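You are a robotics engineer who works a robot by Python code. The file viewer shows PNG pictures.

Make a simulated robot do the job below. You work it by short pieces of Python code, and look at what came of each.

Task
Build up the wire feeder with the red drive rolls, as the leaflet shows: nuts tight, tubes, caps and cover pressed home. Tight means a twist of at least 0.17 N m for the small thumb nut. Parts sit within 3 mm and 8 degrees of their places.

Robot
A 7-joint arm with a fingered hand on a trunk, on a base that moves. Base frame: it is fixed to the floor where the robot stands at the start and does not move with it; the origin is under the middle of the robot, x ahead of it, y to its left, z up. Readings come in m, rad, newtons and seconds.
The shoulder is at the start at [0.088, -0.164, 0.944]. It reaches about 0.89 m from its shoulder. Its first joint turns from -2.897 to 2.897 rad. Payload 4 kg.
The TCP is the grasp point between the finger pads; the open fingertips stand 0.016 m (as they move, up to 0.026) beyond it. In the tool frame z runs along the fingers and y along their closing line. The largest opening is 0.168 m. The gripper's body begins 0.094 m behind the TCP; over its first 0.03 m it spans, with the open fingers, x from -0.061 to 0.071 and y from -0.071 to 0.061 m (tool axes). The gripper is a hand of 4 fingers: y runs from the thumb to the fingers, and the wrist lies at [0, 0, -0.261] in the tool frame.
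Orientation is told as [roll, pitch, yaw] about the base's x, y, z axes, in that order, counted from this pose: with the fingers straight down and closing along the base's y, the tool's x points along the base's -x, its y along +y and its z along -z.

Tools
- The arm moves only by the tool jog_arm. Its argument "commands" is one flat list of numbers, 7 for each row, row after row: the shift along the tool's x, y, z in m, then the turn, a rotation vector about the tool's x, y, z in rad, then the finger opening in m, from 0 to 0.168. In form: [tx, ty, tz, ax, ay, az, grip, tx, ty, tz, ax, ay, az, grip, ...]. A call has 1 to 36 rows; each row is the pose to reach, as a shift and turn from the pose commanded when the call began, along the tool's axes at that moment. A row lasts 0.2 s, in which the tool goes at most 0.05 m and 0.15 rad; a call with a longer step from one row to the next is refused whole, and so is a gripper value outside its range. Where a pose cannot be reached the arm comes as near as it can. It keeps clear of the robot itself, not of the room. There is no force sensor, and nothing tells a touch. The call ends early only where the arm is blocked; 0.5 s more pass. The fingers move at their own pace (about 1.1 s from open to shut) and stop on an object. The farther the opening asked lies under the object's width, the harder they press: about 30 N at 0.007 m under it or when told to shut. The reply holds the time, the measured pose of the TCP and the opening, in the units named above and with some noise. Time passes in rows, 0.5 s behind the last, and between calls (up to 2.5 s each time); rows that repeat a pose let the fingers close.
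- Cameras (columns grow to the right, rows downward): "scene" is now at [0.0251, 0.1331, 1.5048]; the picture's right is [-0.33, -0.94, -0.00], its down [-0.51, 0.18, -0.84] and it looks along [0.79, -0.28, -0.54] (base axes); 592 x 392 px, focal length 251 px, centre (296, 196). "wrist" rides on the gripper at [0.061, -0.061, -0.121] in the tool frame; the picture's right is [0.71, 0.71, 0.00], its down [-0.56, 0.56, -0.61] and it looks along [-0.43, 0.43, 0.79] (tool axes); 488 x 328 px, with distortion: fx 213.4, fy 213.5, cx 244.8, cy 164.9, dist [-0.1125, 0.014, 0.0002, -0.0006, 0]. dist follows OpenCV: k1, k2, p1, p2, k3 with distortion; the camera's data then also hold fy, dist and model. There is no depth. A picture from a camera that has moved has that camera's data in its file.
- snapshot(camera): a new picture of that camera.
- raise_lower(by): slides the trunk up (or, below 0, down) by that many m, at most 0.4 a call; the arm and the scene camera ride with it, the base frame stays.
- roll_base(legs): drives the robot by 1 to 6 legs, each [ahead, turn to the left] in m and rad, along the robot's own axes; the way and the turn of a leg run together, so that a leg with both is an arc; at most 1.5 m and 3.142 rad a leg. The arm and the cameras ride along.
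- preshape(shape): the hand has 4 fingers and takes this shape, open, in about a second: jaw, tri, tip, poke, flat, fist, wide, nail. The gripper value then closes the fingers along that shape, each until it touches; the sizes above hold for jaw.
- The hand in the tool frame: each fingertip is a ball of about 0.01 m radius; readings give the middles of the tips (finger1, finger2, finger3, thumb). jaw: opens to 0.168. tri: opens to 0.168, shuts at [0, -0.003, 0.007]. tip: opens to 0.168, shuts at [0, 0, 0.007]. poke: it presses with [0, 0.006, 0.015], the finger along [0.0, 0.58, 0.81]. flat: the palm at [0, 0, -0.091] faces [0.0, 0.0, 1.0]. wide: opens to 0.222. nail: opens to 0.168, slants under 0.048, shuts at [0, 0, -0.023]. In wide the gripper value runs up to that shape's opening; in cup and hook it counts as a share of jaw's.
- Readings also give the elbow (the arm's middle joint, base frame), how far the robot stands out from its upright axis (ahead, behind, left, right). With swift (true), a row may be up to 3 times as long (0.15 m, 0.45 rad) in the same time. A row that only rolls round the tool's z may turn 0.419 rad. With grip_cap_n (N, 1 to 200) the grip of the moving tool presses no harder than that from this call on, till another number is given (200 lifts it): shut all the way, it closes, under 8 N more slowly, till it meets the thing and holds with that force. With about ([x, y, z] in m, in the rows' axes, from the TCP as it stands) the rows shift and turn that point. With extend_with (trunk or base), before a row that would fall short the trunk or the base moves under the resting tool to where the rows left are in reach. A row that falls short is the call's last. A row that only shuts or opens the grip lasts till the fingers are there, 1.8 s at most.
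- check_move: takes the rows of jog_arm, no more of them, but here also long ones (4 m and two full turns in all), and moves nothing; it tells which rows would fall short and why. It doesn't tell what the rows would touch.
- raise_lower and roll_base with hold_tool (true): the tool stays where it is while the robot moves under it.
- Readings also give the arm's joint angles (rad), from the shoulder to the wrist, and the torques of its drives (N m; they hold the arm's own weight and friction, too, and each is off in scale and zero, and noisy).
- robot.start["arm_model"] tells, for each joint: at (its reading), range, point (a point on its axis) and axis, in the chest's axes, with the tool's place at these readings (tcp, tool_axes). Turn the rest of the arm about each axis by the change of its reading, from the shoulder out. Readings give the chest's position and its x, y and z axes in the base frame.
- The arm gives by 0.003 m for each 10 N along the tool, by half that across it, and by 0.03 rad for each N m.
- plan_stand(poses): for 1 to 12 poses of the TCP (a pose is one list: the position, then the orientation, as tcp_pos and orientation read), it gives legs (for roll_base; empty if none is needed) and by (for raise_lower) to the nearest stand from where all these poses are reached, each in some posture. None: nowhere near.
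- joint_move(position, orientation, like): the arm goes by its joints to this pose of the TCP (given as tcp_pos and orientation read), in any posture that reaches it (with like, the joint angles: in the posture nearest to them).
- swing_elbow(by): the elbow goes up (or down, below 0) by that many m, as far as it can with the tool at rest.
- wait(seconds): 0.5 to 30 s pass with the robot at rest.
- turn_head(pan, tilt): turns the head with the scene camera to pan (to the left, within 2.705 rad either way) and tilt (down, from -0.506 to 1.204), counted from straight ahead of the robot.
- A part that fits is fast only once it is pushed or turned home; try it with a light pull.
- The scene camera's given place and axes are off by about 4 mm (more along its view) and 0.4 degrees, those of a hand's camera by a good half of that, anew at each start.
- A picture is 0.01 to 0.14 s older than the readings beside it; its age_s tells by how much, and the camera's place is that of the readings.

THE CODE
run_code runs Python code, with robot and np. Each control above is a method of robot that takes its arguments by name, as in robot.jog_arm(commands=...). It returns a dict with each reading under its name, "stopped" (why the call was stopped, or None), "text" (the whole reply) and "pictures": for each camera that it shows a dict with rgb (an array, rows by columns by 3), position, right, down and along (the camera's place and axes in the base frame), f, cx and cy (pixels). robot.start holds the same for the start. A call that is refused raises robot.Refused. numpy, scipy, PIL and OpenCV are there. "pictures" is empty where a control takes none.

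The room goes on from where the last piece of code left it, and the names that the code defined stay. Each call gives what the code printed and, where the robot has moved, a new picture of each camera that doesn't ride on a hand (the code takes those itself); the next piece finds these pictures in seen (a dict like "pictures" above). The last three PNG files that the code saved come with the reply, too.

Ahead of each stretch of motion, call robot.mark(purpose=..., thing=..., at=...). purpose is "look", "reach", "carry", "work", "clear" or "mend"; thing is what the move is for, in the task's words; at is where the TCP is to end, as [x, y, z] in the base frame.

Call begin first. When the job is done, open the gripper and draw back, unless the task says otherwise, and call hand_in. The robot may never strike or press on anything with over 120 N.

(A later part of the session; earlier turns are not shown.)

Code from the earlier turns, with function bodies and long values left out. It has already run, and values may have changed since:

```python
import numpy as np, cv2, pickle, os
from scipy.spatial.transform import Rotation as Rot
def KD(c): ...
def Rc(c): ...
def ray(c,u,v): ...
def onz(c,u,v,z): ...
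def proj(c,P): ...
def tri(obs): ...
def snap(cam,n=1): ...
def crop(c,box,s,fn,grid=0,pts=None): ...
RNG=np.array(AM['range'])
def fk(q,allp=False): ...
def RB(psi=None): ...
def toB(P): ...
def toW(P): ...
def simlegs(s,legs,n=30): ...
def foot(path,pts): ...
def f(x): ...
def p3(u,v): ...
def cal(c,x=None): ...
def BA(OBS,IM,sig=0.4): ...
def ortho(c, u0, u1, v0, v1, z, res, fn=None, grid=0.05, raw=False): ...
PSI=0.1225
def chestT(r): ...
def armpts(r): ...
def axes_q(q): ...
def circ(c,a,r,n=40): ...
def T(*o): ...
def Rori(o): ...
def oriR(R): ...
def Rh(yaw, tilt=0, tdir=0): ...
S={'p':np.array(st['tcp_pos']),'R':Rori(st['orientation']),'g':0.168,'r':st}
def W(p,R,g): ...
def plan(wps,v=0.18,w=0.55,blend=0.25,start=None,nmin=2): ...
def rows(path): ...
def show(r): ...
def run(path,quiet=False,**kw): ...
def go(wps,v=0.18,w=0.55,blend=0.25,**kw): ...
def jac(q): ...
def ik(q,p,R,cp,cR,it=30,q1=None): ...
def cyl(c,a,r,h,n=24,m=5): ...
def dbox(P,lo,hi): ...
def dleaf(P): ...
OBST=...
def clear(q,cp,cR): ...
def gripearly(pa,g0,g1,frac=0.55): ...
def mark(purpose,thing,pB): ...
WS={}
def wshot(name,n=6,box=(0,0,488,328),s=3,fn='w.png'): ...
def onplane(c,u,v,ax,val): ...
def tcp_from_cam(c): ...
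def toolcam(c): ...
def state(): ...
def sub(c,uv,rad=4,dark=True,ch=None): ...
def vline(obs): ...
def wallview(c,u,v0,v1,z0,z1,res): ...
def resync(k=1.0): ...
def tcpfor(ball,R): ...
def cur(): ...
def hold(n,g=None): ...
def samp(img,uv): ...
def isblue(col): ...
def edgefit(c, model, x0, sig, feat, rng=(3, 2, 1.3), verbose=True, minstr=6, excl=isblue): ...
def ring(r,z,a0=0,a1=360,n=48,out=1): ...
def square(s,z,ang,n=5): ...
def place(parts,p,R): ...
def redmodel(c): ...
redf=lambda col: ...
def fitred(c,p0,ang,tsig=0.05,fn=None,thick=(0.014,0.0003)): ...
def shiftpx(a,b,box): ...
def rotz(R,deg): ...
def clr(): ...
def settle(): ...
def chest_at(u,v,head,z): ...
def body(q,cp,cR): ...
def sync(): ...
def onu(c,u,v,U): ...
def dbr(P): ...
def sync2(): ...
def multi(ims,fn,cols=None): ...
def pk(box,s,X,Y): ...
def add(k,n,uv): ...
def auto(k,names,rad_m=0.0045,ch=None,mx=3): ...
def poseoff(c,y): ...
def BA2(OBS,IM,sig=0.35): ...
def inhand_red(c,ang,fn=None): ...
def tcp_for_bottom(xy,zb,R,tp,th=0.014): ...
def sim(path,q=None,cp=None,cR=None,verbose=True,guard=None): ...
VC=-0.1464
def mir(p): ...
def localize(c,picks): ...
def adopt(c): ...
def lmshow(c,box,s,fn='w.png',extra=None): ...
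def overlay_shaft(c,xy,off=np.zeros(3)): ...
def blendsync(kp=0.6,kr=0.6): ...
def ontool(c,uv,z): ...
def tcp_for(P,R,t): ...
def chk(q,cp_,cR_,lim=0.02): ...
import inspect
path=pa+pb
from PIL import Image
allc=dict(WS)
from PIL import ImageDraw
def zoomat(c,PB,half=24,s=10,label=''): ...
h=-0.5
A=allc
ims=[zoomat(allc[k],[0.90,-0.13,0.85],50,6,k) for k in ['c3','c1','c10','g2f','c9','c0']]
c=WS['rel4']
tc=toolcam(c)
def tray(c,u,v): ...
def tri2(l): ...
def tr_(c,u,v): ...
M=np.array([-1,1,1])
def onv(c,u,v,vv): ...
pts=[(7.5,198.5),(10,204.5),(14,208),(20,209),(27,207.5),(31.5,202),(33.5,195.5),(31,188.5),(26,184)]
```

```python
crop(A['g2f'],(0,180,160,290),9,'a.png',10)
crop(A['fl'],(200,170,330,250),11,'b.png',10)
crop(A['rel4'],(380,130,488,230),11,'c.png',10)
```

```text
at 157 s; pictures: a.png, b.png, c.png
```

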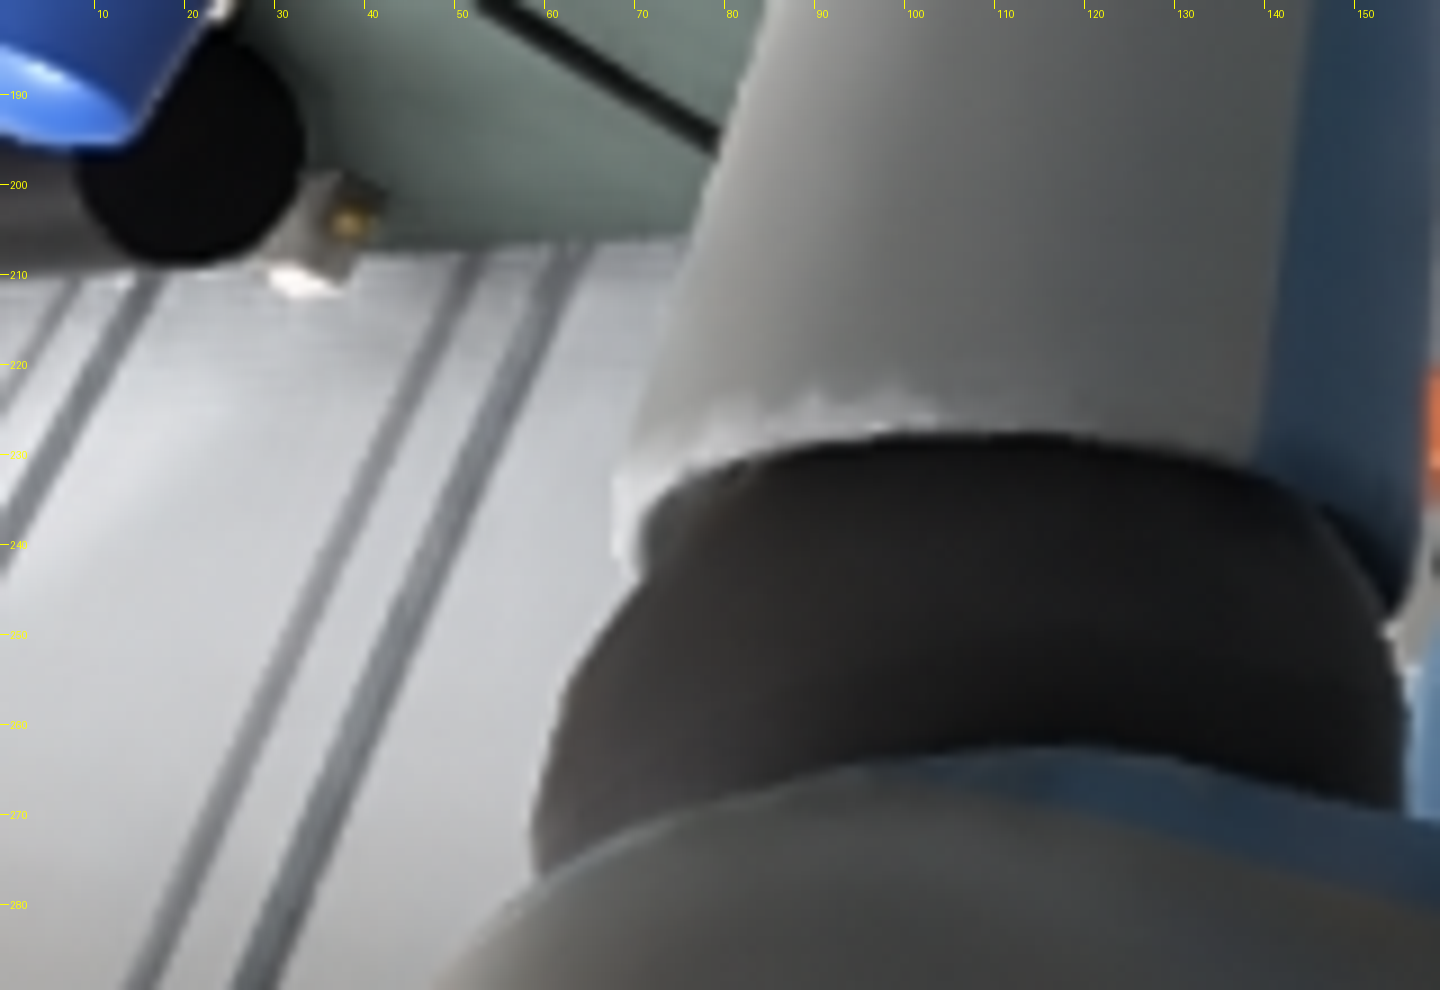

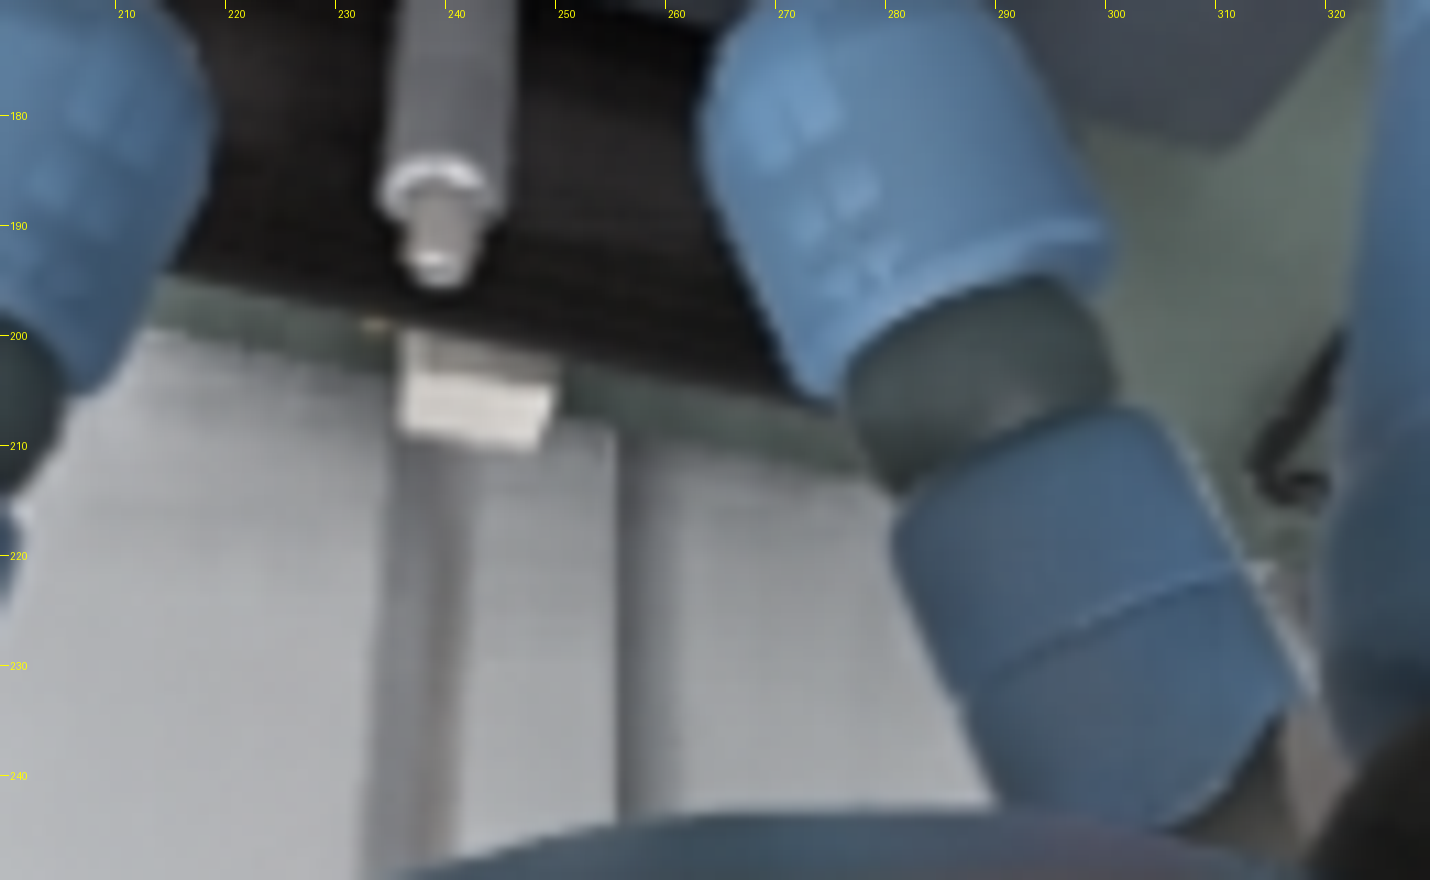

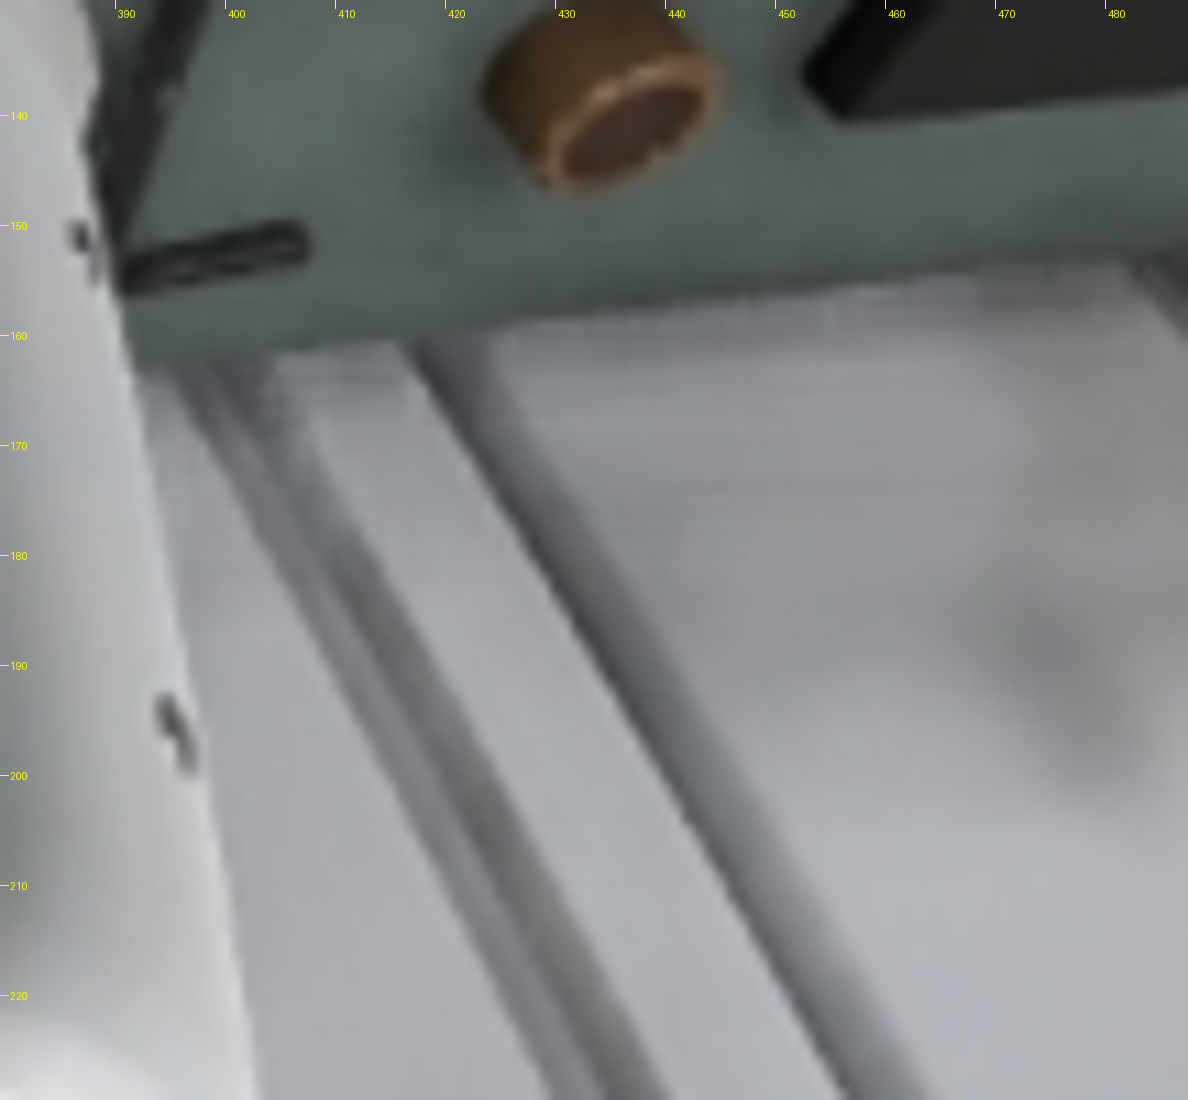

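```python
def wallview(c,uw,v0,v1,z0,z1,res=0.0005):
    c=cal(c)
    vs=np.arange(v1,v0,-res); zs=np.arange(z1,z0,-res*4)
    V,Z=np.meshgrid(vs,zs)
    P=np.stack([np.full(V.size,uw),V.ravel(),Z.ravel()],1)
    Pw=np.array([toW(p) for p in P]) if False else P@np.array([toW(np.eye(3)[i]) for i in range(3)])
    uv=proj(c,Pw)
    import cv2
    return cv2.remap(np.asarray(c['rgb'],np.float32),uv[:,0].reshape(V.shape).astype(np.float32),uv[:,1].reshape(V.shape).astype(np.float32),cv2.INTER_CUBIC)
cols=[]
for uw in (0.985,0.995,1.005,1.015):
    rows=[]
    for k in ['g2f','g2a','fl','fh','g1f','c3','c10','c8','r1j']:
        im=wallview(A[k],uw,-0.17,-0.01,0.84,0.98)
        I=Image.fromarray(np.clip(im,0,255).astype(np.uint8)); ImageDraw.Draw(I).text((2,2),f'{k} {uw}',fill=(255,0,0))
        rows.append(np.array(I))
    cols.append(np.vstack(rows))
Image.fromarray(np.hstack(cols)).save('m.png')
```

```text
at 157 s; pictures: m.png
```

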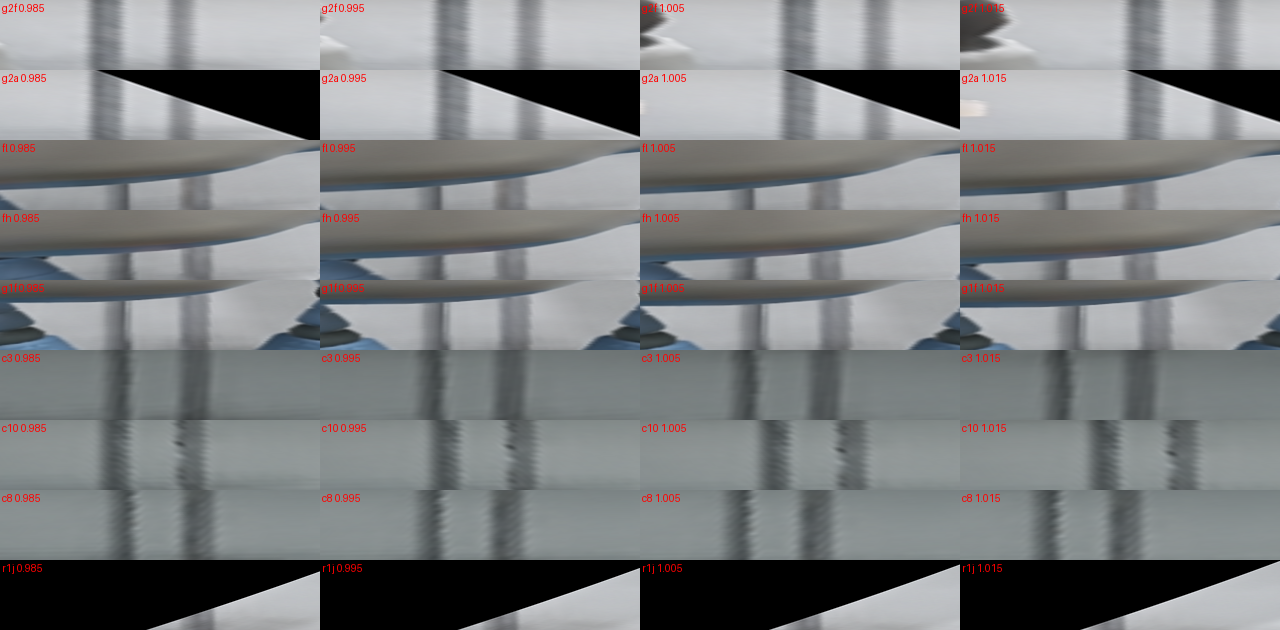

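```python
RB=np.array([toB(np.eye(3)[i]) for i in range(3)]).T   # world->B
def rk_of(rt): return 0.060+0.64*(rt-0.0255) if rt<0.04 else 0.0693+0.45*(rt-0.04)
def fingerpts(rt,dirs=((1,0),(0,1),(-1,0),(0,-1))):
    P=[];Rr=[];N=[]
    rts=np.broadcast_to(rt,(len(dirs),))
    for i,((dx,dy),r_) in enumerate(zip(dirs,rts)):
        tip=np.array([r_,0.0068]);kn=np.array([rk_of(r_),-0.0435]);ba=np.array([0.045,-0.105])
        for t in np.linspace(0,1,15):
            q=tip+(kn-tip)*t; P.append([q[0]*dx,q[0]*dy,q[1]]); Rr.append(0.0095 if t<0.25 else (0.0085 if t<0.95 else 0.0105)); N.append(f'f{i}d{t:.1f}')
        for t in np.linspace(0.1,1,8):
            q=kn+(ba-kn)*t; P.append([q[0]*dx,q[0]*dy,q[1]]); Rr.append(0.0105); N.append(f'f{i}p{t:.1f}')
    P.append([0.061,-0.061,-0.125]);Rr.append(0.022);N.append('cam')
    P.append([0,0,-0.13]);Rr.append(0.058);N.append('body')
    return np.array(P),np.array(Rr),N
def sbox(P,lo,hi):
    lo=np.array(lo);hi=np.array(hi);d=np.abs(P-(lo+hi)/2)-(hi-lo)/2
    return np.linalg.norm(np.maximum(d,0),axis=1)+np.minimum(d.max(1),0)
def scyl(P,c,r,a,b,ax=2):
    o=[i for i in range(3) if i!=ax]
    d=np.c_[np.linalg.norm(P[:,o]-np.array(c),axis=1)-r,np.abs(P[:,ax]-(a+b)/2)-(b-a)/2]
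    return np.linalg.norm(np.maximum(d,0),axis=1)+np.minimum(d.max(1),0)
MOT=[0.879,0.848,0.0285]
FO={'motor':lambda P:scyl(P,MOT[:2],MOT[2],-0.185,-0.061,1),'gearbox':lambda P:sbox(P,(0.855,-0.249,0.82),(0.913,-0.184,0.88)),
 'deck':lambda P:sbox(P,(0.73,-0.255,0.82),(0.85,-0.038,0.856)),'wall':lambda P:0.989-P[:,0],'bench':lambda P:P[:,2]-0.82}
for nm,u_ in (('postF',0.7407),('postR',0.8377)):
    FO[nm]=lambda P,u_=u_:np.minimum(scyl(P,(u_,VC),0.0065,0.856,0.899),scyl(P,(u_,VC),0.004,0.856,0.9095))
for nm,cc in (('rFL',(0.7688,-0.1064)),('rFR',(0.7688,-0.1864)),('rRL',(0.8097,-0.1064)),('rRR',(0.8097,-0.1864))):
    FO[nm]=lambda P,cc=cc:np.minimum(scyl(P,cc,0.02,0.856,0.876),scyl(P,cc,0.004,0.856,0.8845))
def hclear(pB,R,rt,skip=(),pts=None):
    P,Rr,N=pts if pts is not None else fingerpts(rt); Q=pB+P@(RB@R).T
    out={}
    for k,f in FO.items():
        if k in skip: continue
        d=f(Q)-Rr;i=d.argmin();out[k]=(round(float(d[i]),4),N[i])
    return out
def hsim(path,lim=0.012,skip=(),pts=None,rt=None):
    best={}
    prev=(S['p'],S['R'],S['g'])
    for n,w in enumerate(path):
        for t in (0.5,1):
            p=prev[0]*(1-t)+w[0]*t
            o=hclear(toB(p),w[1],rt if rt else w[2]/2+0.0095,skip,pts)
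            for k,(d,nm) in o.items():
                if k not in best or d<best[k][0]: best[k]=(d,nm,n)
        prev=w
    print({k:v for k,v in best.items() if v[0]<lim})
print(type(path[0]),[type(x) for x in path[0]])
for k,pp in {'fl':[(236.3,203.3),(250,205),(248.5,210.7),(236,209)],'rel4':[(293.3,172.6),(308.4,170.1),(308.9,177),(294.8,179.6)],'fh':[(243.1,202.6),(256.4,204.2),(254.8,210),(242,208.4)]}.items():
    Q=np.array([toB(np.ravel(onz(cal(A[k]),x-.5,y-.5,0.849))) for x,y in pp]); e=Q[1]-Q[0]+Q[2]-Q[3]
    print(k,Q[:,:2].round(4).tolist(),Q.mean(0),np.degrees(np.arctan2(-e[0],e[1])))
for th,z in ((7,0.853),(8,0.853),(9,0.853),(10,0.853),(14,0.86),(21,0.87),(31,0.89)):
    R=Rh(-45,th,0); p=np.array([0.943-0.0068*np.sin(np.radians(th)),-0.11,z])
    o=hclear(p,R,0.024); print(th,z,o['motor'],o['wall'],o['postR'])
    try: sim([W(p,R,.03)],guard=-1)
    except Exception as e: print(e)
```

```text
<class 'tuple'> [<class 'numpy.ndarray'>, <class 'numpy.ndarray'>, <class 'float'>]
Traceback (most recent call last):
  File "code83", line 49, in <module>
    Q=np.array([toB(np.ravel(onz(cal(A[k]),x-.5,y-.5,0.849))) for x,y in pp]); e=Q[1]-Q[0]+Q[2]-Q[3]
                ~~~^^^^^^^^^^^^^^^^^^^^^^^^^^^^^^^^^^^^^^^^^^
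  File "code7", line 7, in toB
    def toB(P): return np.array(P)@RB()
                                   ~~^^
TypeError: 'numpy.ndarray' object is not callable
at 157 s; pictures: none, as the robot has not moved
```

```python
W2B=np.array(RB).copy()
def RB(): return W2B.T
print(W2B, np.cos(PSI),np.sin(PSI), toB(toW(np.array([1.,2,3]))))
import types
def names(co):
    s=set(co.co_names)
    for k in co.co_consts:
        if isinstance(k,types.CodeType): s|=names(k)
    return s
used={}
for k,f in list(globals().items())+list(OBST.items()):
    if isinstance(f,types.FunctionType) and f.__code__.co_filename.startswith('code') and int(f.__code__.co_filename[4:])<75:
        for n_ in names(f.__code__):
            if n_ in globals(): used.setdefault(n_,[]).append(k)
print(sorted(used))
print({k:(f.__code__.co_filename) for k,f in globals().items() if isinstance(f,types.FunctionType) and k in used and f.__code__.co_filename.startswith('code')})
```

```text
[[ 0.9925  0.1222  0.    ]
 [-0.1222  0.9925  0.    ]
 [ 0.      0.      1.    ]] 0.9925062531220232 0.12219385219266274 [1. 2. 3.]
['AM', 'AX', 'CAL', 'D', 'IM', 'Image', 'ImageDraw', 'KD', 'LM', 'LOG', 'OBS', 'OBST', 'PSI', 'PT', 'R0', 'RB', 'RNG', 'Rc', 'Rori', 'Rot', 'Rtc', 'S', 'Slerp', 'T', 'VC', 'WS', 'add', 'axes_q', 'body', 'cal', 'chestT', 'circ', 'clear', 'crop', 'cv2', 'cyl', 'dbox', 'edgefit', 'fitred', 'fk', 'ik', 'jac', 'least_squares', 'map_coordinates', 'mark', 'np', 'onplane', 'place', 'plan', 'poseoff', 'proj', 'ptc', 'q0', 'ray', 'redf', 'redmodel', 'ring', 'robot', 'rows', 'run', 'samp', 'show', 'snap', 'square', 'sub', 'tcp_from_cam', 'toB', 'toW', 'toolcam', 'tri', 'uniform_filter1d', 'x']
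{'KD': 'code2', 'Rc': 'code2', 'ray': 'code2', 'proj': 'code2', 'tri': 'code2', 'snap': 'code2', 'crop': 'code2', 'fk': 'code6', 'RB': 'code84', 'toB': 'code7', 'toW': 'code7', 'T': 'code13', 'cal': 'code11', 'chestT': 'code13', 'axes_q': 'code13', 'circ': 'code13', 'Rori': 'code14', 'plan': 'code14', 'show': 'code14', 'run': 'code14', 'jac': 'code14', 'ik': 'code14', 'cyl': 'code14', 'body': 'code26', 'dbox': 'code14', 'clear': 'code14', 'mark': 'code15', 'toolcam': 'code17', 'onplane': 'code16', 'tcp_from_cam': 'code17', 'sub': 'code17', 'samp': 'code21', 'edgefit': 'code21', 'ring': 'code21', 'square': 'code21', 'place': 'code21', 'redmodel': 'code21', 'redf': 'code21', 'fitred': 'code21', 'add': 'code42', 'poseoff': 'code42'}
at 157 s; pictures: none, as the robot has not moved
```

```python
print({k:used[k] for k in ['rows','x','q0','R0','D','IM','add','T','sub','place']})
import dis
dis.dis(run)
import gc
for o in gc.get_objects():
    if isinstance(o,types.FunctionType) and o.__name__=='rows': print('found',o)
```

```text
{'rows': ['run'], 'x': ['BA', 'edgefit', 'BA2', 'localize'], 'q0': ['fk', 'axes_q'], 'R0': ['Rori', 'oriR', 'Rh'], 'D': ['Rh', 'ring', 'fitred', 'rotz'], 'IM': ['auto'], 'add': ['auto'], 'T': ['Rc', 'fk', 'toW', 'f', 'cal', 'BA', 'chestT', 'oriR', 'plan', 'show', 'jac', 'ik', 'toolcam', 'tcp_from_cam', 'state', 'resync', 'place', 'fitred', 'roll', 'sync2', 'poseoff', 'BA2', 'inhand_red', 'adopt', 'blendsync'], 'sub': ['auto'], 'place': ['redmodel']}
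  39            RESUME                   0

  40            LOAD_GLOBAL              1 (range + NULL)
                LOAD_CONST               1 (0)
                LOAD_GLOBAL              3 (len + NULL)
                LOAD_FAST                0 (path)
                CALL                     1
                LOAD_CONST               2 (36)
                CALL                     3
                GET_ITER
        L1:     FOR_ITER               207 (to L9)
                STORE_FAST               3 (i)

  41            LOAD_FAST_LOAD_FAST      3 (path, i)
                LOAD_FAST                3 (i)
                LOAD_CONST               2 (36)
                BINARY_OP                0 (+)
                BINARY_SLICE
                STORE_FAST               4 (seg)

  42            LOAD_GLOBAL              4 (robot)
                LOAD_ATTR                6 (jog_arm)
                PUSH_NULL
                LOAD_CONST              15 (())
                LOAD_CONST               3 ('commands')
                LOAD_GLOBAL              9 (rows + NULL)
                LOAD_FAST                4 (seg)
                CALL                     1
                BUILD_MAP                1
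                LOAD_FAST                2 (kw)
                DICT_MERGE               1
                CALL_FUNCTION_EX         1
                STORE_FAST               5 (r)

  43            LOAD_GLOBAL             10 (S)
                LOAD_ATTR               13 (update + NULL|self)
                LOAD_FAST                4 (seg)
                LOAD_CONST               4 (-1)
                BINARY_SUBSCR
                LOAD_CONST               1 (0)
                BINARY_SUBSCR
                LOAD_FAST                4 (seg)
                LOAD_CONST               4 (-1)
                BINARY_SUBSCR
                LOAD_CONST               5 (1)
                BINARY_SUBSCR
                LOAD_FAST                4 (seg)
                LOAD_CONST               4 (-1)
                BINARY_SUBSCR
                LOAD_CONST               6 (2)
                BINARY_SUBSCR
                LOAD_FAST                5 (r)
                LOAD_CONST               7 (('p', 'R', 'g', 'r'))
                CALL_KW                  4
                POP_TOP
                LOAD_GLOBAL             14 (LOG)
                LOAD_ATTR               17 (append + NULL|self)
                LOAD_GLOBAL             10 (S)
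                LOAD_CONST               8 ('p')
                BINARY_SUBSCR
                LOAD_GLOBAL             10 (S)
                LOAD_CONST               9 ('R')
                BINARY_SUBSCR
                LOAD_GLOBAL             10 (S)
                LOAD_CONST              10 ('g')
                BINARY_SUBSCR
                LOAD_FAST                5 (r)
                LOAD_ATTR               19 (items + NULL|self)
                CALL                     0
                GET_ITER
                LOAD_FAST_AND_CLEAR      6 (k)
                LOAD_FAST_AND_CLEAR      7 (v)
                SWAP                     3
        L2:     BUILD_MAP                0
                SWAP                     2
                GET_ITER
        L3:     FOR_ITER                15 (to L6)
                UNPACK_SEQUENCE          2
                STORE_FAST_STORE_FAST  103 (k, v)
                LOAD_FAST                6 (k)
                LOAD_CONST              11 ('pictures')
                COMPARE_OP             119 (bool(!=))
        L4:     POP_JUMP_IF_TRUE         2 (to L5)
                JUMP_BACKWARD           13 (to L3)
        L5:     LOAD_FAST_LOAD_FAST    103 (k, v)
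                MAP_ADD                  2
                JUMP_BACKWARD           17 (to L3)
        L6:     END_FOR
                POP_TOP
        L7:     SWAP                     3
                STORE_FAST               7 (v)
                STORE_FAST               6 (k)
                BUILD_TUPLE              4
                CALL                     1
                POP_TOP

  44            LOAD_FAST                5 (r)
                LOAD_CONST              12 ('stopped')
                BINARY_SUBSCR
                TO_BOOL
                POP_JUMP_IF_TRUE        11 (to L8)
                LOAD_CONST              13 ('short')
                LOAD_FAST                5 (r)
                LOAD_CONST              14 ('text')
                BINARY_SUBSCR
                CONTAINS_OP              0
                POP_JUMP_IF_TRUE         2 (to L8)
                JUMP_BACKWARD          193 (to L1)

  45    L8:     LOAD_GLOBAL             21 (print + NULL)
                LOAD_FAST                5 (r)
                LOAD_CONST              14 ('text')
                BINARY_SUBSCR
                CALL                     1
                POP_TOP
                POP_TOP
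                JUMP_FORWARD             2 (to L10)

  40    L9:     END_FOR
                POP_TOP

  46   L10:     LOAD_FAST                1 (quiet)
                TO_BOOL
                POP_JUMP_IF_TRUE        11 (to L11)
                LOAD_GLOBAL             23 (show + NULL)
                LOAD_FAST_CHECK          5 (r)
                CALL                     1
                POP_TOP

  47   L11:     LOAD_FAST_CHECK          5 (r)
                RETURN_VALUE

  --   L12:     SWAP                     2
                POP_TOP

  43            SWAP                     3
                STORE_FAST               7 (v)
                STORE_FAST               6 (k)
                RERAISE                  0
ExceptionTable:
  L2 to L4 -> L12 [9]
  L5 to L7 -> L12 [9]
at 157 s; pictures: none, as the robot has not moved
```

```python
def rows(seg):
    out=[]
    for p_,R_,g_ in seg:
        out+= list(map(float,S['R'].T@(p_-S['p'])))+list(map(float,Rot.from_matrix(S['R'].T@R_).as_rotvec()))+[float(g_)]
    return out
def hclear(pB,R,rt,skip=(),pts=None):
    P,Rr,N=pts if pts is not None else fingerpts(rt); Q=pB+P@(W2B@R).T
    out={}
    for k,f in FO.items():
        if k in skip: continue
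        d=f(Q)-Rr;i=d.argmin();out[k]=(round(float(d[i]),4),N[i])
    return out
print(np.round(rows([W(cur()+[0,0,.01],Rh(-45,13.5,0),.04)]),4))
for k,pp in {'fl':[(236.3,203.3),(250,205),(248.5,210.7),(236,209)],'rel4':[(293.3,172.6),(308.4,170.1),(308.9,177),(294.8,179.6)],'fh':[(243.1,202.6),(256.4,204.2),(254.8,210),(242,208.4)]}.items():
    Q=np.array([toB(np.ravel(onz(cal(A[k]),x_-.5,y_-.5,0.849))) for x_,y_ in pp]); e=Q[1]-Q[0]+Q[2]-Q[3]
    print(k,Q[:,:2].round(4).tolist(),Q.mean(0),np.degrees(np.arctan2(-e[0],e[1])))
for th,z in ((7,0.853),(8,0.853),(9,0.853),(10,0.853),(14,0.86),(21,0.87),(31,0.89)):
    R=Rh(-45,th,0); p=np.array([0.943-0.0068*np.sin(np.radians(th)),-0.11,z])
    o=hclear(p,R,0.024); print(th,z,o['motor'],o['wall'],o['postR'])
    try: sim([W(p,R,.03)],guard=-1)
    except Exception as e: print(e)
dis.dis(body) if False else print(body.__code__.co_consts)
```

```text
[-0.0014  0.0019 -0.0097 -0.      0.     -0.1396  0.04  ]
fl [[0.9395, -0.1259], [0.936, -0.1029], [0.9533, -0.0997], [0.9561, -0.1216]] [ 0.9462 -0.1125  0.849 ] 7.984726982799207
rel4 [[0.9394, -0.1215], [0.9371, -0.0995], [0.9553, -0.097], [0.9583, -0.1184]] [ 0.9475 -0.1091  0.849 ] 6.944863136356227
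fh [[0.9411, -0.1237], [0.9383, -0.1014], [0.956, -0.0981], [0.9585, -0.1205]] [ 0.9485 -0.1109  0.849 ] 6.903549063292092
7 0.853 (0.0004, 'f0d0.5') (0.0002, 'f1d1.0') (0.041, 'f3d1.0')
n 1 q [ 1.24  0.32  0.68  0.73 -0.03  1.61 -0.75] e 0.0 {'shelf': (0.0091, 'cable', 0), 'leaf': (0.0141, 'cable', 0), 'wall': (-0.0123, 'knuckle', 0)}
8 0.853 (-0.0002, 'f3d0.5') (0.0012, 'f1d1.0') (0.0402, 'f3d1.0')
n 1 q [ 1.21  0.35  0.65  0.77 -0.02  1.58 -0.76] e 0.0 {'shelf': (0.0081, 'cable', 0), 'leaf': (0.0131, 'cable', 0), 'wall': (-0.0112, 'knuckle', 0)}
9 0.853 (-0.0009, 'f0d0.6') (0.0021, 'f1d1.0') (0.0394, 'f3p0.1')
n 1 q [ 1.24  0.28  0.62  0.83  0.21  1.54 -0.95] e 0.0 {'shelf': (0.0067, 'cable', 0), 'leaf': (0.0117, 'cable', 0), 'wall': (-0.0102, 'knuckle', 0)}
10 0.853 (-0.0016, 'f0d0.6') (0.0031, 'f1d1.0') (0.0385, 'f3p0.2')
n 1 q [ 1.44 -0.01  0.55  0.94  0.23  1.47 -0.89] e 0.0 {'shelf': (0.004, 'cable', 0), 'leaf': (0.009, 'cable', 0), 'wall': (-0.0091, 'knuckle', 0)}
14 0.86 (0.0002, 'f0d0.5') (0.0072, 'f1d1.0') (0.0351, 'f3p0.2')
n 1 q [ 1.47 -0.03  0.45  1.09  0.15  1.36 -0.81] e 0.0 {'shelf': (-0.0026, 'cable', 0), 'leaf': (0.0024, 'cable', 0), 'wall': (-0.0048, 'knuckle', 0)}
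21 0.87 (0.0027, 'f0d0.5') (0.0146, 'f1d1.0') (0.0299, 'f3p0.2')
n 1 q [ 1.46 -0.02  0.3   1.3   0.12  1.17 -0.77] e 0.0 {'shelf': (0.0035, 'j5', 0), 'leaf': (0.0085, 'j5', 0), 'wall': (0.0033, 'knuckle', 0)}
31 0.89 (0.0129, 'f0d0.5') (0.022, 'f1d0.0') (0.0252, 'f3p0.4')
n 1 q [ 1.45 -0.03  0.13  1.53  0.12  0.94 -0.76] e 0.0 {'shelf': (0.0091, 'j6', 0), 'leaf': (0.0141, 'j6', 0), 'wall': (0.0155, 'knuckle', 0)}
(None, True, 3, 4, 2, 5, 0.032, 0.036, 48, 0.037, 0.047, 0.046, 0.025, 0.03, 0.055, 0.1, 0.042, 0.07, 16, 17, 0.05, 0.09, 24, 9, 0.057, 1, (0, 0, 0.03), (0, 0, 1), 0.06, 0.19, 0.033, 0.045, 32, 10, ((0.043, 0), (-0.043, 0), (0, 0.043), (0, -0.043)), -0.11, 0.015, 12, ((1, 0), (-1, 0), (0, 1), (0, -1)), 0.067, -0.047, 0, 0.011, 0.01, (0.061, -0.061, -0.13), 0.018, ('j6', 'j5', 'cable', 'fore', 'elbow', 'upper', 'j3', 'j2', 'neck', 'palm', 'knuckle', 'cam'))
at 157 s; pictures: none, as the robot has not moved
```

```python
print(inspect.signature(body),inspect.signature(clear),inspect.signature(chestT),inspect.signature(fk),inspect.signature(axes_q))
dis.dis(sim)
```

```text
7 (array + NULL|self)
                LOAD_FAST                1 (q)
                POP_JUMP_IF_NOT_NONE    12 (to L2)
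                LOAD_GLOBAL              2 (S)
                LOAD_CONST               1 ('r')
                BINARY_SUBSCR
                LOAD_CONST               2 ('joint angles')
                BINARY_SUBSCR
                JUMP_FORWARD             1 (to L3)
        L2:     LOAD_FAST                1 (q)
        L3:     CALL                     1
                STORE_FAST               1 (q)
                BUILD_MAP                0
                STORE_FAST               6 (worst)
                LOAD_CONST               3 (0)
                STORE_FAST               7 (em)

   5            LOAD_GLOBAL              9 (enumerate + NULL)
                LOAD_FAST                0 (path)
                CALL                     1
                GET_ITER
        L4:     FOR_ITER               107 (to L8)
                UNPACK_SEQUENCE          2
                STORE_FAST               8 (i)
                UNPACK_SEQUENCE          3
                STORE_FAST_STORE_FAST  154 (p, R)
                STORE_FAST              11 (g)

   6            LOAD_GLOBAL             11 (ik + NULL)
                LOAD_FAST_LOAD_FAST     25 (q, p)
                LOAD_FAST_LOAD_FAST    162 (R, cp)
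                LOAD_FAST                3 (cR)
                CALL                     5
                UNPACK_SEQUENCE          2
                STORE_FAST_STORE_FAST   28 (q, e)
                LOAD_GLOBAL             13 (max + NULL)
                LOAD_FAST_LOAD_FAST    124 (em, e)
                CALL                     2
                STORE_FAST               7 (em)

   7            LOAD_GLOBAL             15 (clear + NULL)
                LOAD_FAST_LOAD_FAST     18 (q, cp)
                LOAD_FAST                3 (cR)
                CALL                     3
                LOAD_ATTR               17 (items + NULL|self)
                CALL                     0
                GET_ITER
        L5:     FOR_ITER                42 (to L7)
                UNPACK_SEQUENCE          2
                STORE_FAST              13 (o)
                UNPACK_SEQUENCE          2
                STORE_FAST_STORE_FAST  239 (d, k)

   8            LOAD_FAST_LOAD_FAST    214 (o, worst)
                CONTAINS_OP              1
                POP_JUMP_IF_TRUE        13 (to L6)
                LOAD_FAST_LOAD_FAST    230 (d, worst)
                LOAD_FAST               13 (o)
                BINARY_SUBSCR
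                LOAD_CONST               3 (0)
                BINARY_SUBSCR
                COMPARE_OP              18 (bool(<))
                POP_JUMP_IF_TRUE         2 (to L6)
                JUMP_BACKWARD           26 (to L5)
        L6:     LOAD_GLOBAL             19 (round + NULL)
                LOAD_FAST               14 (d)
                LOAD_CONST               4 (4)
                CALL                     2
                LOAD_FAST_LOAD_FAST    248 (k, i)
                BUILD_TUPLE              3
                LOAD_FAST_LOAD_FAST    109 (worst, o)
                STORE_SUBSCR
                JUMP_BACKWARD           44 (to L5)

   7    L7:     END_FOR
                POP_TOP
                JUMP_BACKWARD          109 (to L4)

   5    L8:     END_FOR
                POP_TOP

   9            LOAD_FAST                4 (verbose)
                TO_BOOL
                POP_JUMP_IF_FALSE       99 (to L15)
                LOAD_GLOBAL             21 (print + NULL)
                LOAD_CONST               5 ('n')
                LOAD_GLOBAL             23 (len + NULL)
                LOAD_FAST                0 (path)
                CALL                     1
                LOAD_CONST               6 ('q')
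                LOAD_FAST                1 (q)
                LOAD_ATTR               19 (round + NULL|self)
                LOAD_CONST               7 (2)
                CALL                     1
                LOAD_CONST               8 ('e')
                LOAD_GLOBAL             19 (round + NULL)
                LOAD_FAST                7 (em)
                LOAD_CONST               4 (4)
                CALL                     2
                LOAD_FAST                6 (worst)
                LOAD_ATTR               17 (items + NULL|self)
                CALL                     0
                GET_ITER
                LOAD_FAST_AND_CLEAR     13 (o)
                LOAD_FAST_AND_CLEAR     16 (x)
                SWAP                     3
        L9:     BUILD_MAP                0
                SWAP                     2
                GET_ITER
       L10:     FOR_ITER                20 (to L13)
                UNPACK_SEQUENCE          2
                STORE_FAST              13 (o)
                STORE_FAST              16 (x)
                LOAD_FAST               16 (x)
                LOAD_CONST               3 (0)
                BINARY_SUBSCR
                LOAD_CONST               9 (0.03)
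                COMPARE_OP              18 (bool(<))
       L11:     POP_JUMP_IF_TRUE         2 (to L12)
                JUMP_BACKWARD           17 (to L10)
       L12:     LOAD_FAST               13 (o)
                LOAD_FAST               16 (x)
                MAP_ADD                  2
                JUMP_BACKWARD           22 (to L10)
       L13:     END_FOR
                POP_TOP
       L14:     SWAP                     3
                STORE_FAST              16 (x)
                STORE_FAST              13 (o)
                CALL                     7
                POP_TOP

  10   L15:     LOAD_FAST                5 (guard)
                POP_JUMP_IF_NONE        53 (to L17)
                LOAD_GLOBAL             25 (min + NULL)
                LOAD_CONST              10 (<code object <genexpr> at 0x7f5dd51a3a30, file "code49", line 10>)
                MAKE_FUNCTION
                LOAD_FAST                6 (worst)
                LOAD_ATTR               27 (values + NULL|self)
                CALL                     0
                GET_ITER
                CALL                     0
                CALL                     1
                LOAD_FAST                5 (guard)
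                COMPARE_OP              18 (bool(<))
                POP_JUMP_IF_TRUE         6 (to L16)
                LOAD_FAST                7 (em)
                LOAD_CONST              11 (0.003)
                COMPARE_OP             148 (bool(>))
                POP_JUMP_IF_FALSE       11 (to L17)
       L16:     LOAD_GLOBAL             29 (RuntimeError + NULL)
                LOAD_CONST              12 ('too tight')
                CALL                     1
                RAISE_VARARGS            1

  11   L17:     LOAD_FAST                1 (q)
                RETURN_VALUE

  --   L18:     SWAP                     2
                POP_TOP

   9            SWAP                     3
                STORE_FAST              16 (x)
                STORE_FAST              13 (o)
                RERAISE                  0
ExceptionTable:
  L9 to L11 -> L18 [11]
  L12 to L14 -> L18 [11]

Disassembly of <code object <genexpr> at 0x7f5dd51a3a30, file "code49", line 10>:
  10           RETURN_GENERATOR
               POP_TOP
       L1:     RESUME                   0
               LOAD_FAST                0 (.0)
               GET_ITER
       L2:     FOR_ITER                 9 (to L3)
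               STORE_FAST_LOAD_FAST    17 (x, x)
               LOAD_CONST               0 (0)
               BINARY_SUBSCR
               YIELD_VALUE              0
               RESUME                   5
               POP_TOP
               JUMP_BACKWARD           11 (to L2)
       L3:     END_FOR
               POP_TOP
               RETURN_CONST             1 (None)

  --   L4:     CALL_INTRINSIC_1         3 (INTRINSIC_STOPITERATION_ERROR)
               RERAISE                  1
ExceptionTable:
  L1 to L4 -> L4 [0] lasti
at 157 s; pictures: none, as the robot has not moved
```

```python
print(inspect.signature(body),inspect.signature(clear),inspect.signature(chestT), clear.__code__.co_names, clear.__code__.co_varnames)
cp,cR=chestT(S['r']) if len(inspect.signature(chestT).parameters) else chestT()
qn=np.array(S['r']['joint angles'])
b=body(qn,cp,cR); print(type(b), {k:np.shape(v) for k,v in b.items()} if isinstance(b,dict) else [np.shape(v) for v in b])
print(RNG, [o for o in dir(robot) if not o.startswith('_')])
print(robot.start['arm_model'])
```

```text
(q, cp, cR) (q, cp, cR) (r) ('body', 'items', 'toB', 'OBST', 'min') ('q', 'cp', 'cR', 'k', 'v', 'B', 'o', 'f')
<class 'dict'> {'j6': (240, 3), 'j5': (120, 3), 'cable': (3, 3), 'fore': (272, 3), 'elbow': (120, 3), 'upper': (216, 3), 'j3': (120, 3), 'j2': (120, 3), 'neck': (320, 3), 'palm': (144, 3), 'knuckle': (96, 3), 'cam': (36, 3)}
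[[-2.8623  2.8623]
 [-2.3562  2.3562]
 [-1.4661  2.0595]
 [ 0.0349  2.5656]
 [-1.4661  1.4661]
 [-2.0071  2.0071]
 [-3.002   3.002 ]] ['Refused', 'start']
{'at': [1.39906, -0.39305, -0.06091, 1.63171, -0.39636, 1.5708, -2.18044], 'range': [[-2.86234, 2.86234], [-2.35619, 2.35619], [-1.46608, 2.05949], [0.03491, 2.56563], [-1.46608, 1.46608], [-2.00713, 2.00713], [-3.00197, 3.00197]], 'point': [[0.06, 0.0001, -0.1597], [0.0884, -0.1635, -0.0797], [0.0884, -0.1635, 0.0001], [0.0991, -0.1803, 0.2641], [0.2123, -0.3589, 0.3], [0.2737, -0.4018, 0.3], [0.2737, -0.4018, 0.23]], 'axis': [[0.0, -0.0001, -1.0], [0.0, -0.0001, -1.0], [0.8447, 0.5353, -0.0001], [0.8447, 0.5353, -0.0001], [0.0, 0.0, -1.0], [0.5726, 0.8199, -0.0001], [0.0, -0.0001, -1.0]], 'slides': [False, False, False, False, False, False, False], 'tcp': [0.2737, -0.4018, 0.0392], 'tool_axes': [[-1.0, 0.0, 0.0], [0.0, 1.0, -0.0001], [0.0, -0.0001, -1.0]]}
at 157 s; pictures: none, as the robot has not moved
```

```python
def asim(path,q=None,dz=0.0,lim=0.02,skip=('knuckle',),every=False,dv=0.0):
    cp,cR=chestT(S['r']); cp=cp+np.array([0,0,dz])+toW(np.array([0,dv,0])); q=np.array(S['r']['joint angles']) if q is None else q
    worst={};em=0
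    for i,(p_,R_,g_) in enumerate(path):
        q,e=ik(q,p_,R_,cp,cR); em=max(em,e)
        for k,v_ in body(q,cp,cR).items():
            if k in skip: continue
            Bp=toB(v_)
            for o,f_ in OBST.items():
                d=float(f_(Bp).min())
                if (o,k) not in worst or d<worst[(o,k)][0]: worst[(o,k)]=(round(d,4),i)
        if every: print(i,np.round(toB(p_),3),q.round(2))
    print('n',len(path),'q',q.round(2),'e',round(em,4),{f'{o}/{k}':v_ for (o,k),v_ in worst.items() if v_[0]<lim and not (o=='leaf' and ('shelf',k) in worst and worst[('shelf',k)][0]<v_[0])})
    return q
GB=np.array([0.9465,-0.111])
def gp(th,z,du=0,yaw=-45,g=0.030): return W(np.array([GB[0]+du-0.0068*np.sin(np.radians(th)),GB[1],z]),Rh(yaw,th,0),g)
wps=[W(np.array([0.835,-0.135,0.94]),Rh(-47,27,0),.036),W(np.array([0.895,-0.111,0.917]),Rh(-45,36,0),.03),gp(30,0.888,-0.006)]
pa=plan(wps)
hsim(pa)
pb=plan([gp(21,0.870),gp(15,0.860),gp(10,0.853)],start=pa[-1],v=0.04,w=0.3)
for dz in (0,-0.03,-0.06,0.03):
    print('dz',dz); q=asim(pa,dz=dz); asim(pb,q=q,dz=dz)
hsim(pa+pb)
asim(pa+pb,every=True);
```

```text
{'motor': (0.009, 'f3d0.1', 6), 'postR': (-0.0016, 'f3d0.0', 4)}
dz 0
n 9 q [ 1.47 -0.05  0.14  1.52  0.13  0.96 -0.76] e 0.0 {'shelf/j6': (0.0037, 6), 'shelf/j5': (0.0163, 8), 'leaf/j5': (0.0162, 8), 'shelf/neck': (0.0167, 0), 'leaf/neck': (0.0164, 0)}
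n 9 q [ 1.42  0.03  0.57  0.9   0.24  1.49 -0.91] e 0.0 {'shelf/j6': (0.0084, 1), 'shelf/j5': (0.0022, 2), 'shelf/cable': (-0.0024, 5), 'shelf/fore': (0.0181, 6), 'wall/palm': (0.0111, 8)}
dz -0.03
n 9 q [ 1.37  0.09  0.15  1.39  0.1   1.07 -0.79] e 0.0 {'shelf/j6': (0.0039, 6), 'shelf/neck': (0.0167, 0), 'leaf/neck': (0.0164, 0)}
n 9 q [ 1.22  0.34  0.68  0.62 -0.01  1.67 -0.77] e 0.0 {'shelf/j6': (0.0084, 2), 'shelf/j5': (0.0069, 2), 'shelf/cable': (0.0071, 4), 'wall/palm': (0.0111, 8)}
dz -0.06
n 9 q [ 1.31  0.19  0.19  1.25  0.09  1.19 -0.81] e 0.0 {'shelf/j6': (0.0036, 6), 'shelf/neck': (0.0167, 0), 'leaf/neck': (0.0164, 0)}
n 9 q [ 1.38  0.13  0.92  0.07 -0.02  1.98 -0.71] e 0.003 {'shelf/j6': (0.0079, 2), 'shelf/j5': (0.012, 2), 'bench/upper': (-0.0201, 8), 'wall/palm': (0.013, 7)}
dz 0.03
n 9 q [ 1.55 -0.18  0.14  1.61  0.14  0.86 -0.73] e 0.0 {'shelf/j6': (0.0028, 6), 'shelf/j5': (0.0121, 8), 'leaf/j5': (0.0121, 8), 'shelf/neck': (0.0167, 0), 'leaf/neck': (0.0164, 0)}
n 9 q [ 1.53 -0.11  0.54  1.06  0.12  1.36 -0.76] e 0.0 {'shelf/j6': (0.0079, 1), 'shelf/j5': (-0.0028, 3), 'shelf/cable': (-0.0068, 6), 'shelf/fore': (0.0048, 7), 'wall/palm': (0.0111, 8)}
{'motor': (0.001, 'f0d0.6', 16), 'wall': (-0.0006, 'f1d1.0', 17), 'postR': (-0.0016, 'f3d0.0', 4)}
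0 [ 0.791 -0.177  0.935] [ 1.63 -0.09 -0.13  1.56  0.09  1.47 -0.7 ]
1 [ 0.801 -0.168  0.936] [ 1.58 -0.06 -0.15  1.58  0.1   1.41 -0.72]
2 [ 0.817 -0.152  0.938] [ 1.53 -0.04 -0.17  1.62  0.13  1.31 -0.76]
3 [ 0.838 -0.136  0.937] [ 1.49 -0.04 -0.18  1.67  0.15  1.18 -0.77]
4 [ 0.864 -0.124  0.929] [ 1.47 -0.05 -0.15  1.71  0.15  1.04 -0.77]
5 [ 0.893 -0.114  0.916] [ 1.46 -0.06 -0.09  1.71  0.15  0.92 -0.77]
6 [ 0.919 -0.111  0.9  ] [ 1.46 -0.05  0.03  1.62  0.14  0.92 -0.76]
7 [ 0.935 -0.111  0.89 ] [ 1.47 -0.05  0.12  1.53  0.13  0.96 -0.76]
8 [ 0.937 -0.111  0.888] [ 1.47 -0.05  0.14  1.52  0.13  0.96 -0.76]
9 [ 0.937 -0.111  0.888] [ 1.47 -0.05  0.14  1.51  0.13  0.97 -0.76]
10 [ 0.939 -0.111  0.884] [ 1.47 -0.05  0.18  1.47  0.13  1.01 -0.77]
11 [ 0.941 -0.111  0.878] [ 1.47 -0.04  0.23  1.39  0.12  1.08 -0.77]
12 [ 0.943 -0.111  0.872] [ 1.47 -0.04  0.3   1.3   0.12  1.16 -0.78]
13 [ 0.944 -0.111  0.866] [ 1.47 -0.03  0.37  1.21  0.13  1.24 -0.78]
14 [ 0.945 -0.111  0.861] [ 1.47 -0.03  0.44  1.11  0.14  1.33 -0.8 ]
15 [ 0.945 -0.111  0.856] [ 1.46 -0.02  0.51  1.    0.17  1.41 -0.83]
16 [ 0.945 -0.111  0.853] [ 1.43  0.02  0.56  0.92  0.23  1.48 -0.89]
17 [ 0.945 -0.111  0.853] [ 1.42  0.03  0.57  0.9   0.24  1.49 -0.91]
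n 18 q [ 1.42  0.03  0.57  0.9   0.24  1.49 -0.91] e 0.0 {'shelf/j6': (0.0037, 6), 'shelf/j5': (0.0022, 11), 'shelf/cable': (-0.0024, 14), 'shelf/fore': (0.0181, 15), 'shelf/neck': (0.0167, 0), 'leaf/neck': (0.0164, 0), 'wall/palm': (0.0111, 17)}
at 157 s; pictures: none, as the robot has not moved
```

```python
def gp(th,z,du=0,yaw=-45,g=0.030,dv=0): return W(np.array([GB[0]+du-0.0068*np.sin(np.radians(th)),GB[1]+dv,z]),Rh(yaw,th,6),g)
wps=[W(np.array([0.825,-0.128,0.946]),Rh(-47,29,6),.032),W(np.array([0.89,-0.104,0.921]),Rh(-45,40,6),.03),gp(33,0.885,-0.006)]
pa=plan(wps,v=0.15)
hsim(pa,lim=0.02)
q=asim(pa,every=True)
pb=plan([gp(24,0.870),gp(19,0.862),gp(15,0.857),gp(11,0.853)],start=pa[-1],v=0.04,w=0.3)
asim(pb,q=q,every=True)
hsim(pa+pb)
```

```text
{'motor': (0.0047, 'f3d0.6', 9), 'postR': (-0.0004, 'f3d1.0', 6)}
0 [ 0.791 -0.177  0.935] [ 1.63 -0.11 -0.14  1.56  0.08  1.47 -0.69]
1 [ 0.798 -0.166  0.938] [ 1.64 -0.15 -0.16  1.6   0.07  1.41 -0.67]
2 [ 0.811 -0.149  0.941] [ 1.63 -0.18 -0.2   1.65  0.07  1.3  -0.66]
3 [ 0.826 -0.131  0.943] [ 1.61 -0.2  -0.24  1.71  0.07  1.17 -0.66]
4 [ 0.848 -0.12   0.937] [ 1.59 -0.2  -0.23  1.77  0.08  1.03 -0.66]
5 [ 0.873 -0.111  0.927] [ 1.58 -0.21 -0.2   1.81  0.08  0.89 -0.67]
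6 [ 0.898 -0.106  0.914] [ 1.58 -0.2  -0.12  1.79  0.07  0.81 -0.67]
7 [ 0.92  -0.109  0.898] [ 1.59 -0.19 -0.    1.7   0.05  0.83 -0.67]
8 [ 0.935 -0.111  0.887] [ 1.59 -0.18  0.08  1.62  0.04  0.86 -0.67]
9 [ 0.937 -0.111  0.885] [ 1.59 -0.18  0.09  1.61  0.04  0.87 -0.67]
n 10 q [ 1.59 -0.18  0.09  1.61  0.04  0.87 -0.67] e 0.0 {'shelf/j6': (0.0149, 7), 'shelf/neck': (0.0172, 0), 'leaf/neck': (0.0169, 0)}
0 [ 0.937 -0.111  0.885] [ 1.59 -0.18  0.1   1.6   0.04  0.87 -0.67]
1 [ 0.938 -0.111  0.882] [ 1.59 -0.17  0.12  1.56  0.03  0.91 -0.67]
2 [ 0.94  -0.111  0.877] [ 1.59 -0.16  0.18  1.49  0.03  0.98 -0.67]
3 [ 0.943 -0.111  0.872] [ 1.58 -0.16  0.24  1.41  0.03  1.05 -0.68]
4 [ 0.944 -0.111  0.867] [ 1.58 -0.15  0.3   1.33  0.02  1.13 -0.68]
5 [ 0.944 -0.111  0.862] [ 1.57 -0.14  0.36  1.24  0.02  1.21 -0.68]
6 [ 0.945 -0.111  0.858] [ 1.57 -0.13  0.42  1.15  0.02  1.3  -0.68]
7 [ 0.945 -0.111  0.855] [ 1.56 -0.11  0.49  1.05  0.02  1.38 -0.68]
8 [ 0.945 -0.111  0.853] [ 1.55 -0.11  0.53  0.98  0.02  1.44 -0.69]
9 [ 0.945 -0.111  0.853] [ 1.55 -0.1   0.54  0.97  0.02  1.44 -0.69]
n 10 q [ 1.55 -0.1   0.54  0.97  0.02  1.44 -0.69] e 0.0 {'shelf/j6': (0.0139, 7), 'shelf/j5': (0.0072, 4), 'shelf/cable': (-0.0008, 6), 'shelf/fore': (0.0184, 8), 'wall/palm': (0.0127, 9)}
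{'motor': (-0.0004, 'f3d0.6', 16), 'wall': (0.0003, 'f2d1.0', 19), 'postR': (-0.0004, 'f3d1.0', 6)}
at 157 s; pictures: none, as the robot has not moved
```

```python
wps=[W(np.array([0.828,-0.128,0.95]),Rh(-47,29,6),.032),W(np.array([0.90,-0.106,0.928]),Rh(-45,40,6),.03),gp(34,0.890,-0.004)]
pa=plan(wps,v=0.15)
hsim(pa,lim=0.02)
q=asim(pa)
mark('reach','centre guide',toB(pa[-1][0]))
run(pa+[pa[-1]])
state()
c=wshot('ga')
```

```text
{'motor': (0.0094, 'f3d0.6', 9), 'postR': (0.0079, 'f3d1.0', 7)}
n 10 q [ 1.59 -0.18  0.09  1.61  0.04  0.86 -0.67] e 0.0 {'shelf/j6': (0.0104, 7), 'shelf/neck': (0.0171, 0), 'leaf/neck': (0.0168, 0)}
t 159.2 tcpB [ 0.9387 -0.1124  0.8902] err [-0.0033 -1.4453  0.2   ] rot [-1.8889 -3.0233 -0.2358] w 0.0302 stop None
  q [1.574, -0.143, 0.084, 1.607, 0.028, 0.853, -0.679] tau [0.23, 0.02, -7.19, -9.48, 0.01, -1.01, -0.03] chest z 0.8471
  tips [[0.0239, 0.0001, 0.0069], [-0.0003, 0.024, 0.0066], [-0.0251, -0.0006, 0.0069], [-0.0004, -0.025, 0.0064]]
settled [ 0.9394 -0.1123  0.8894] err mm [ 0.7286 -1.3232 -0.6454] rot mrad [-2.3341 -4.0729 -0.2844]
at 159 s; pictures: scene, w.png
```

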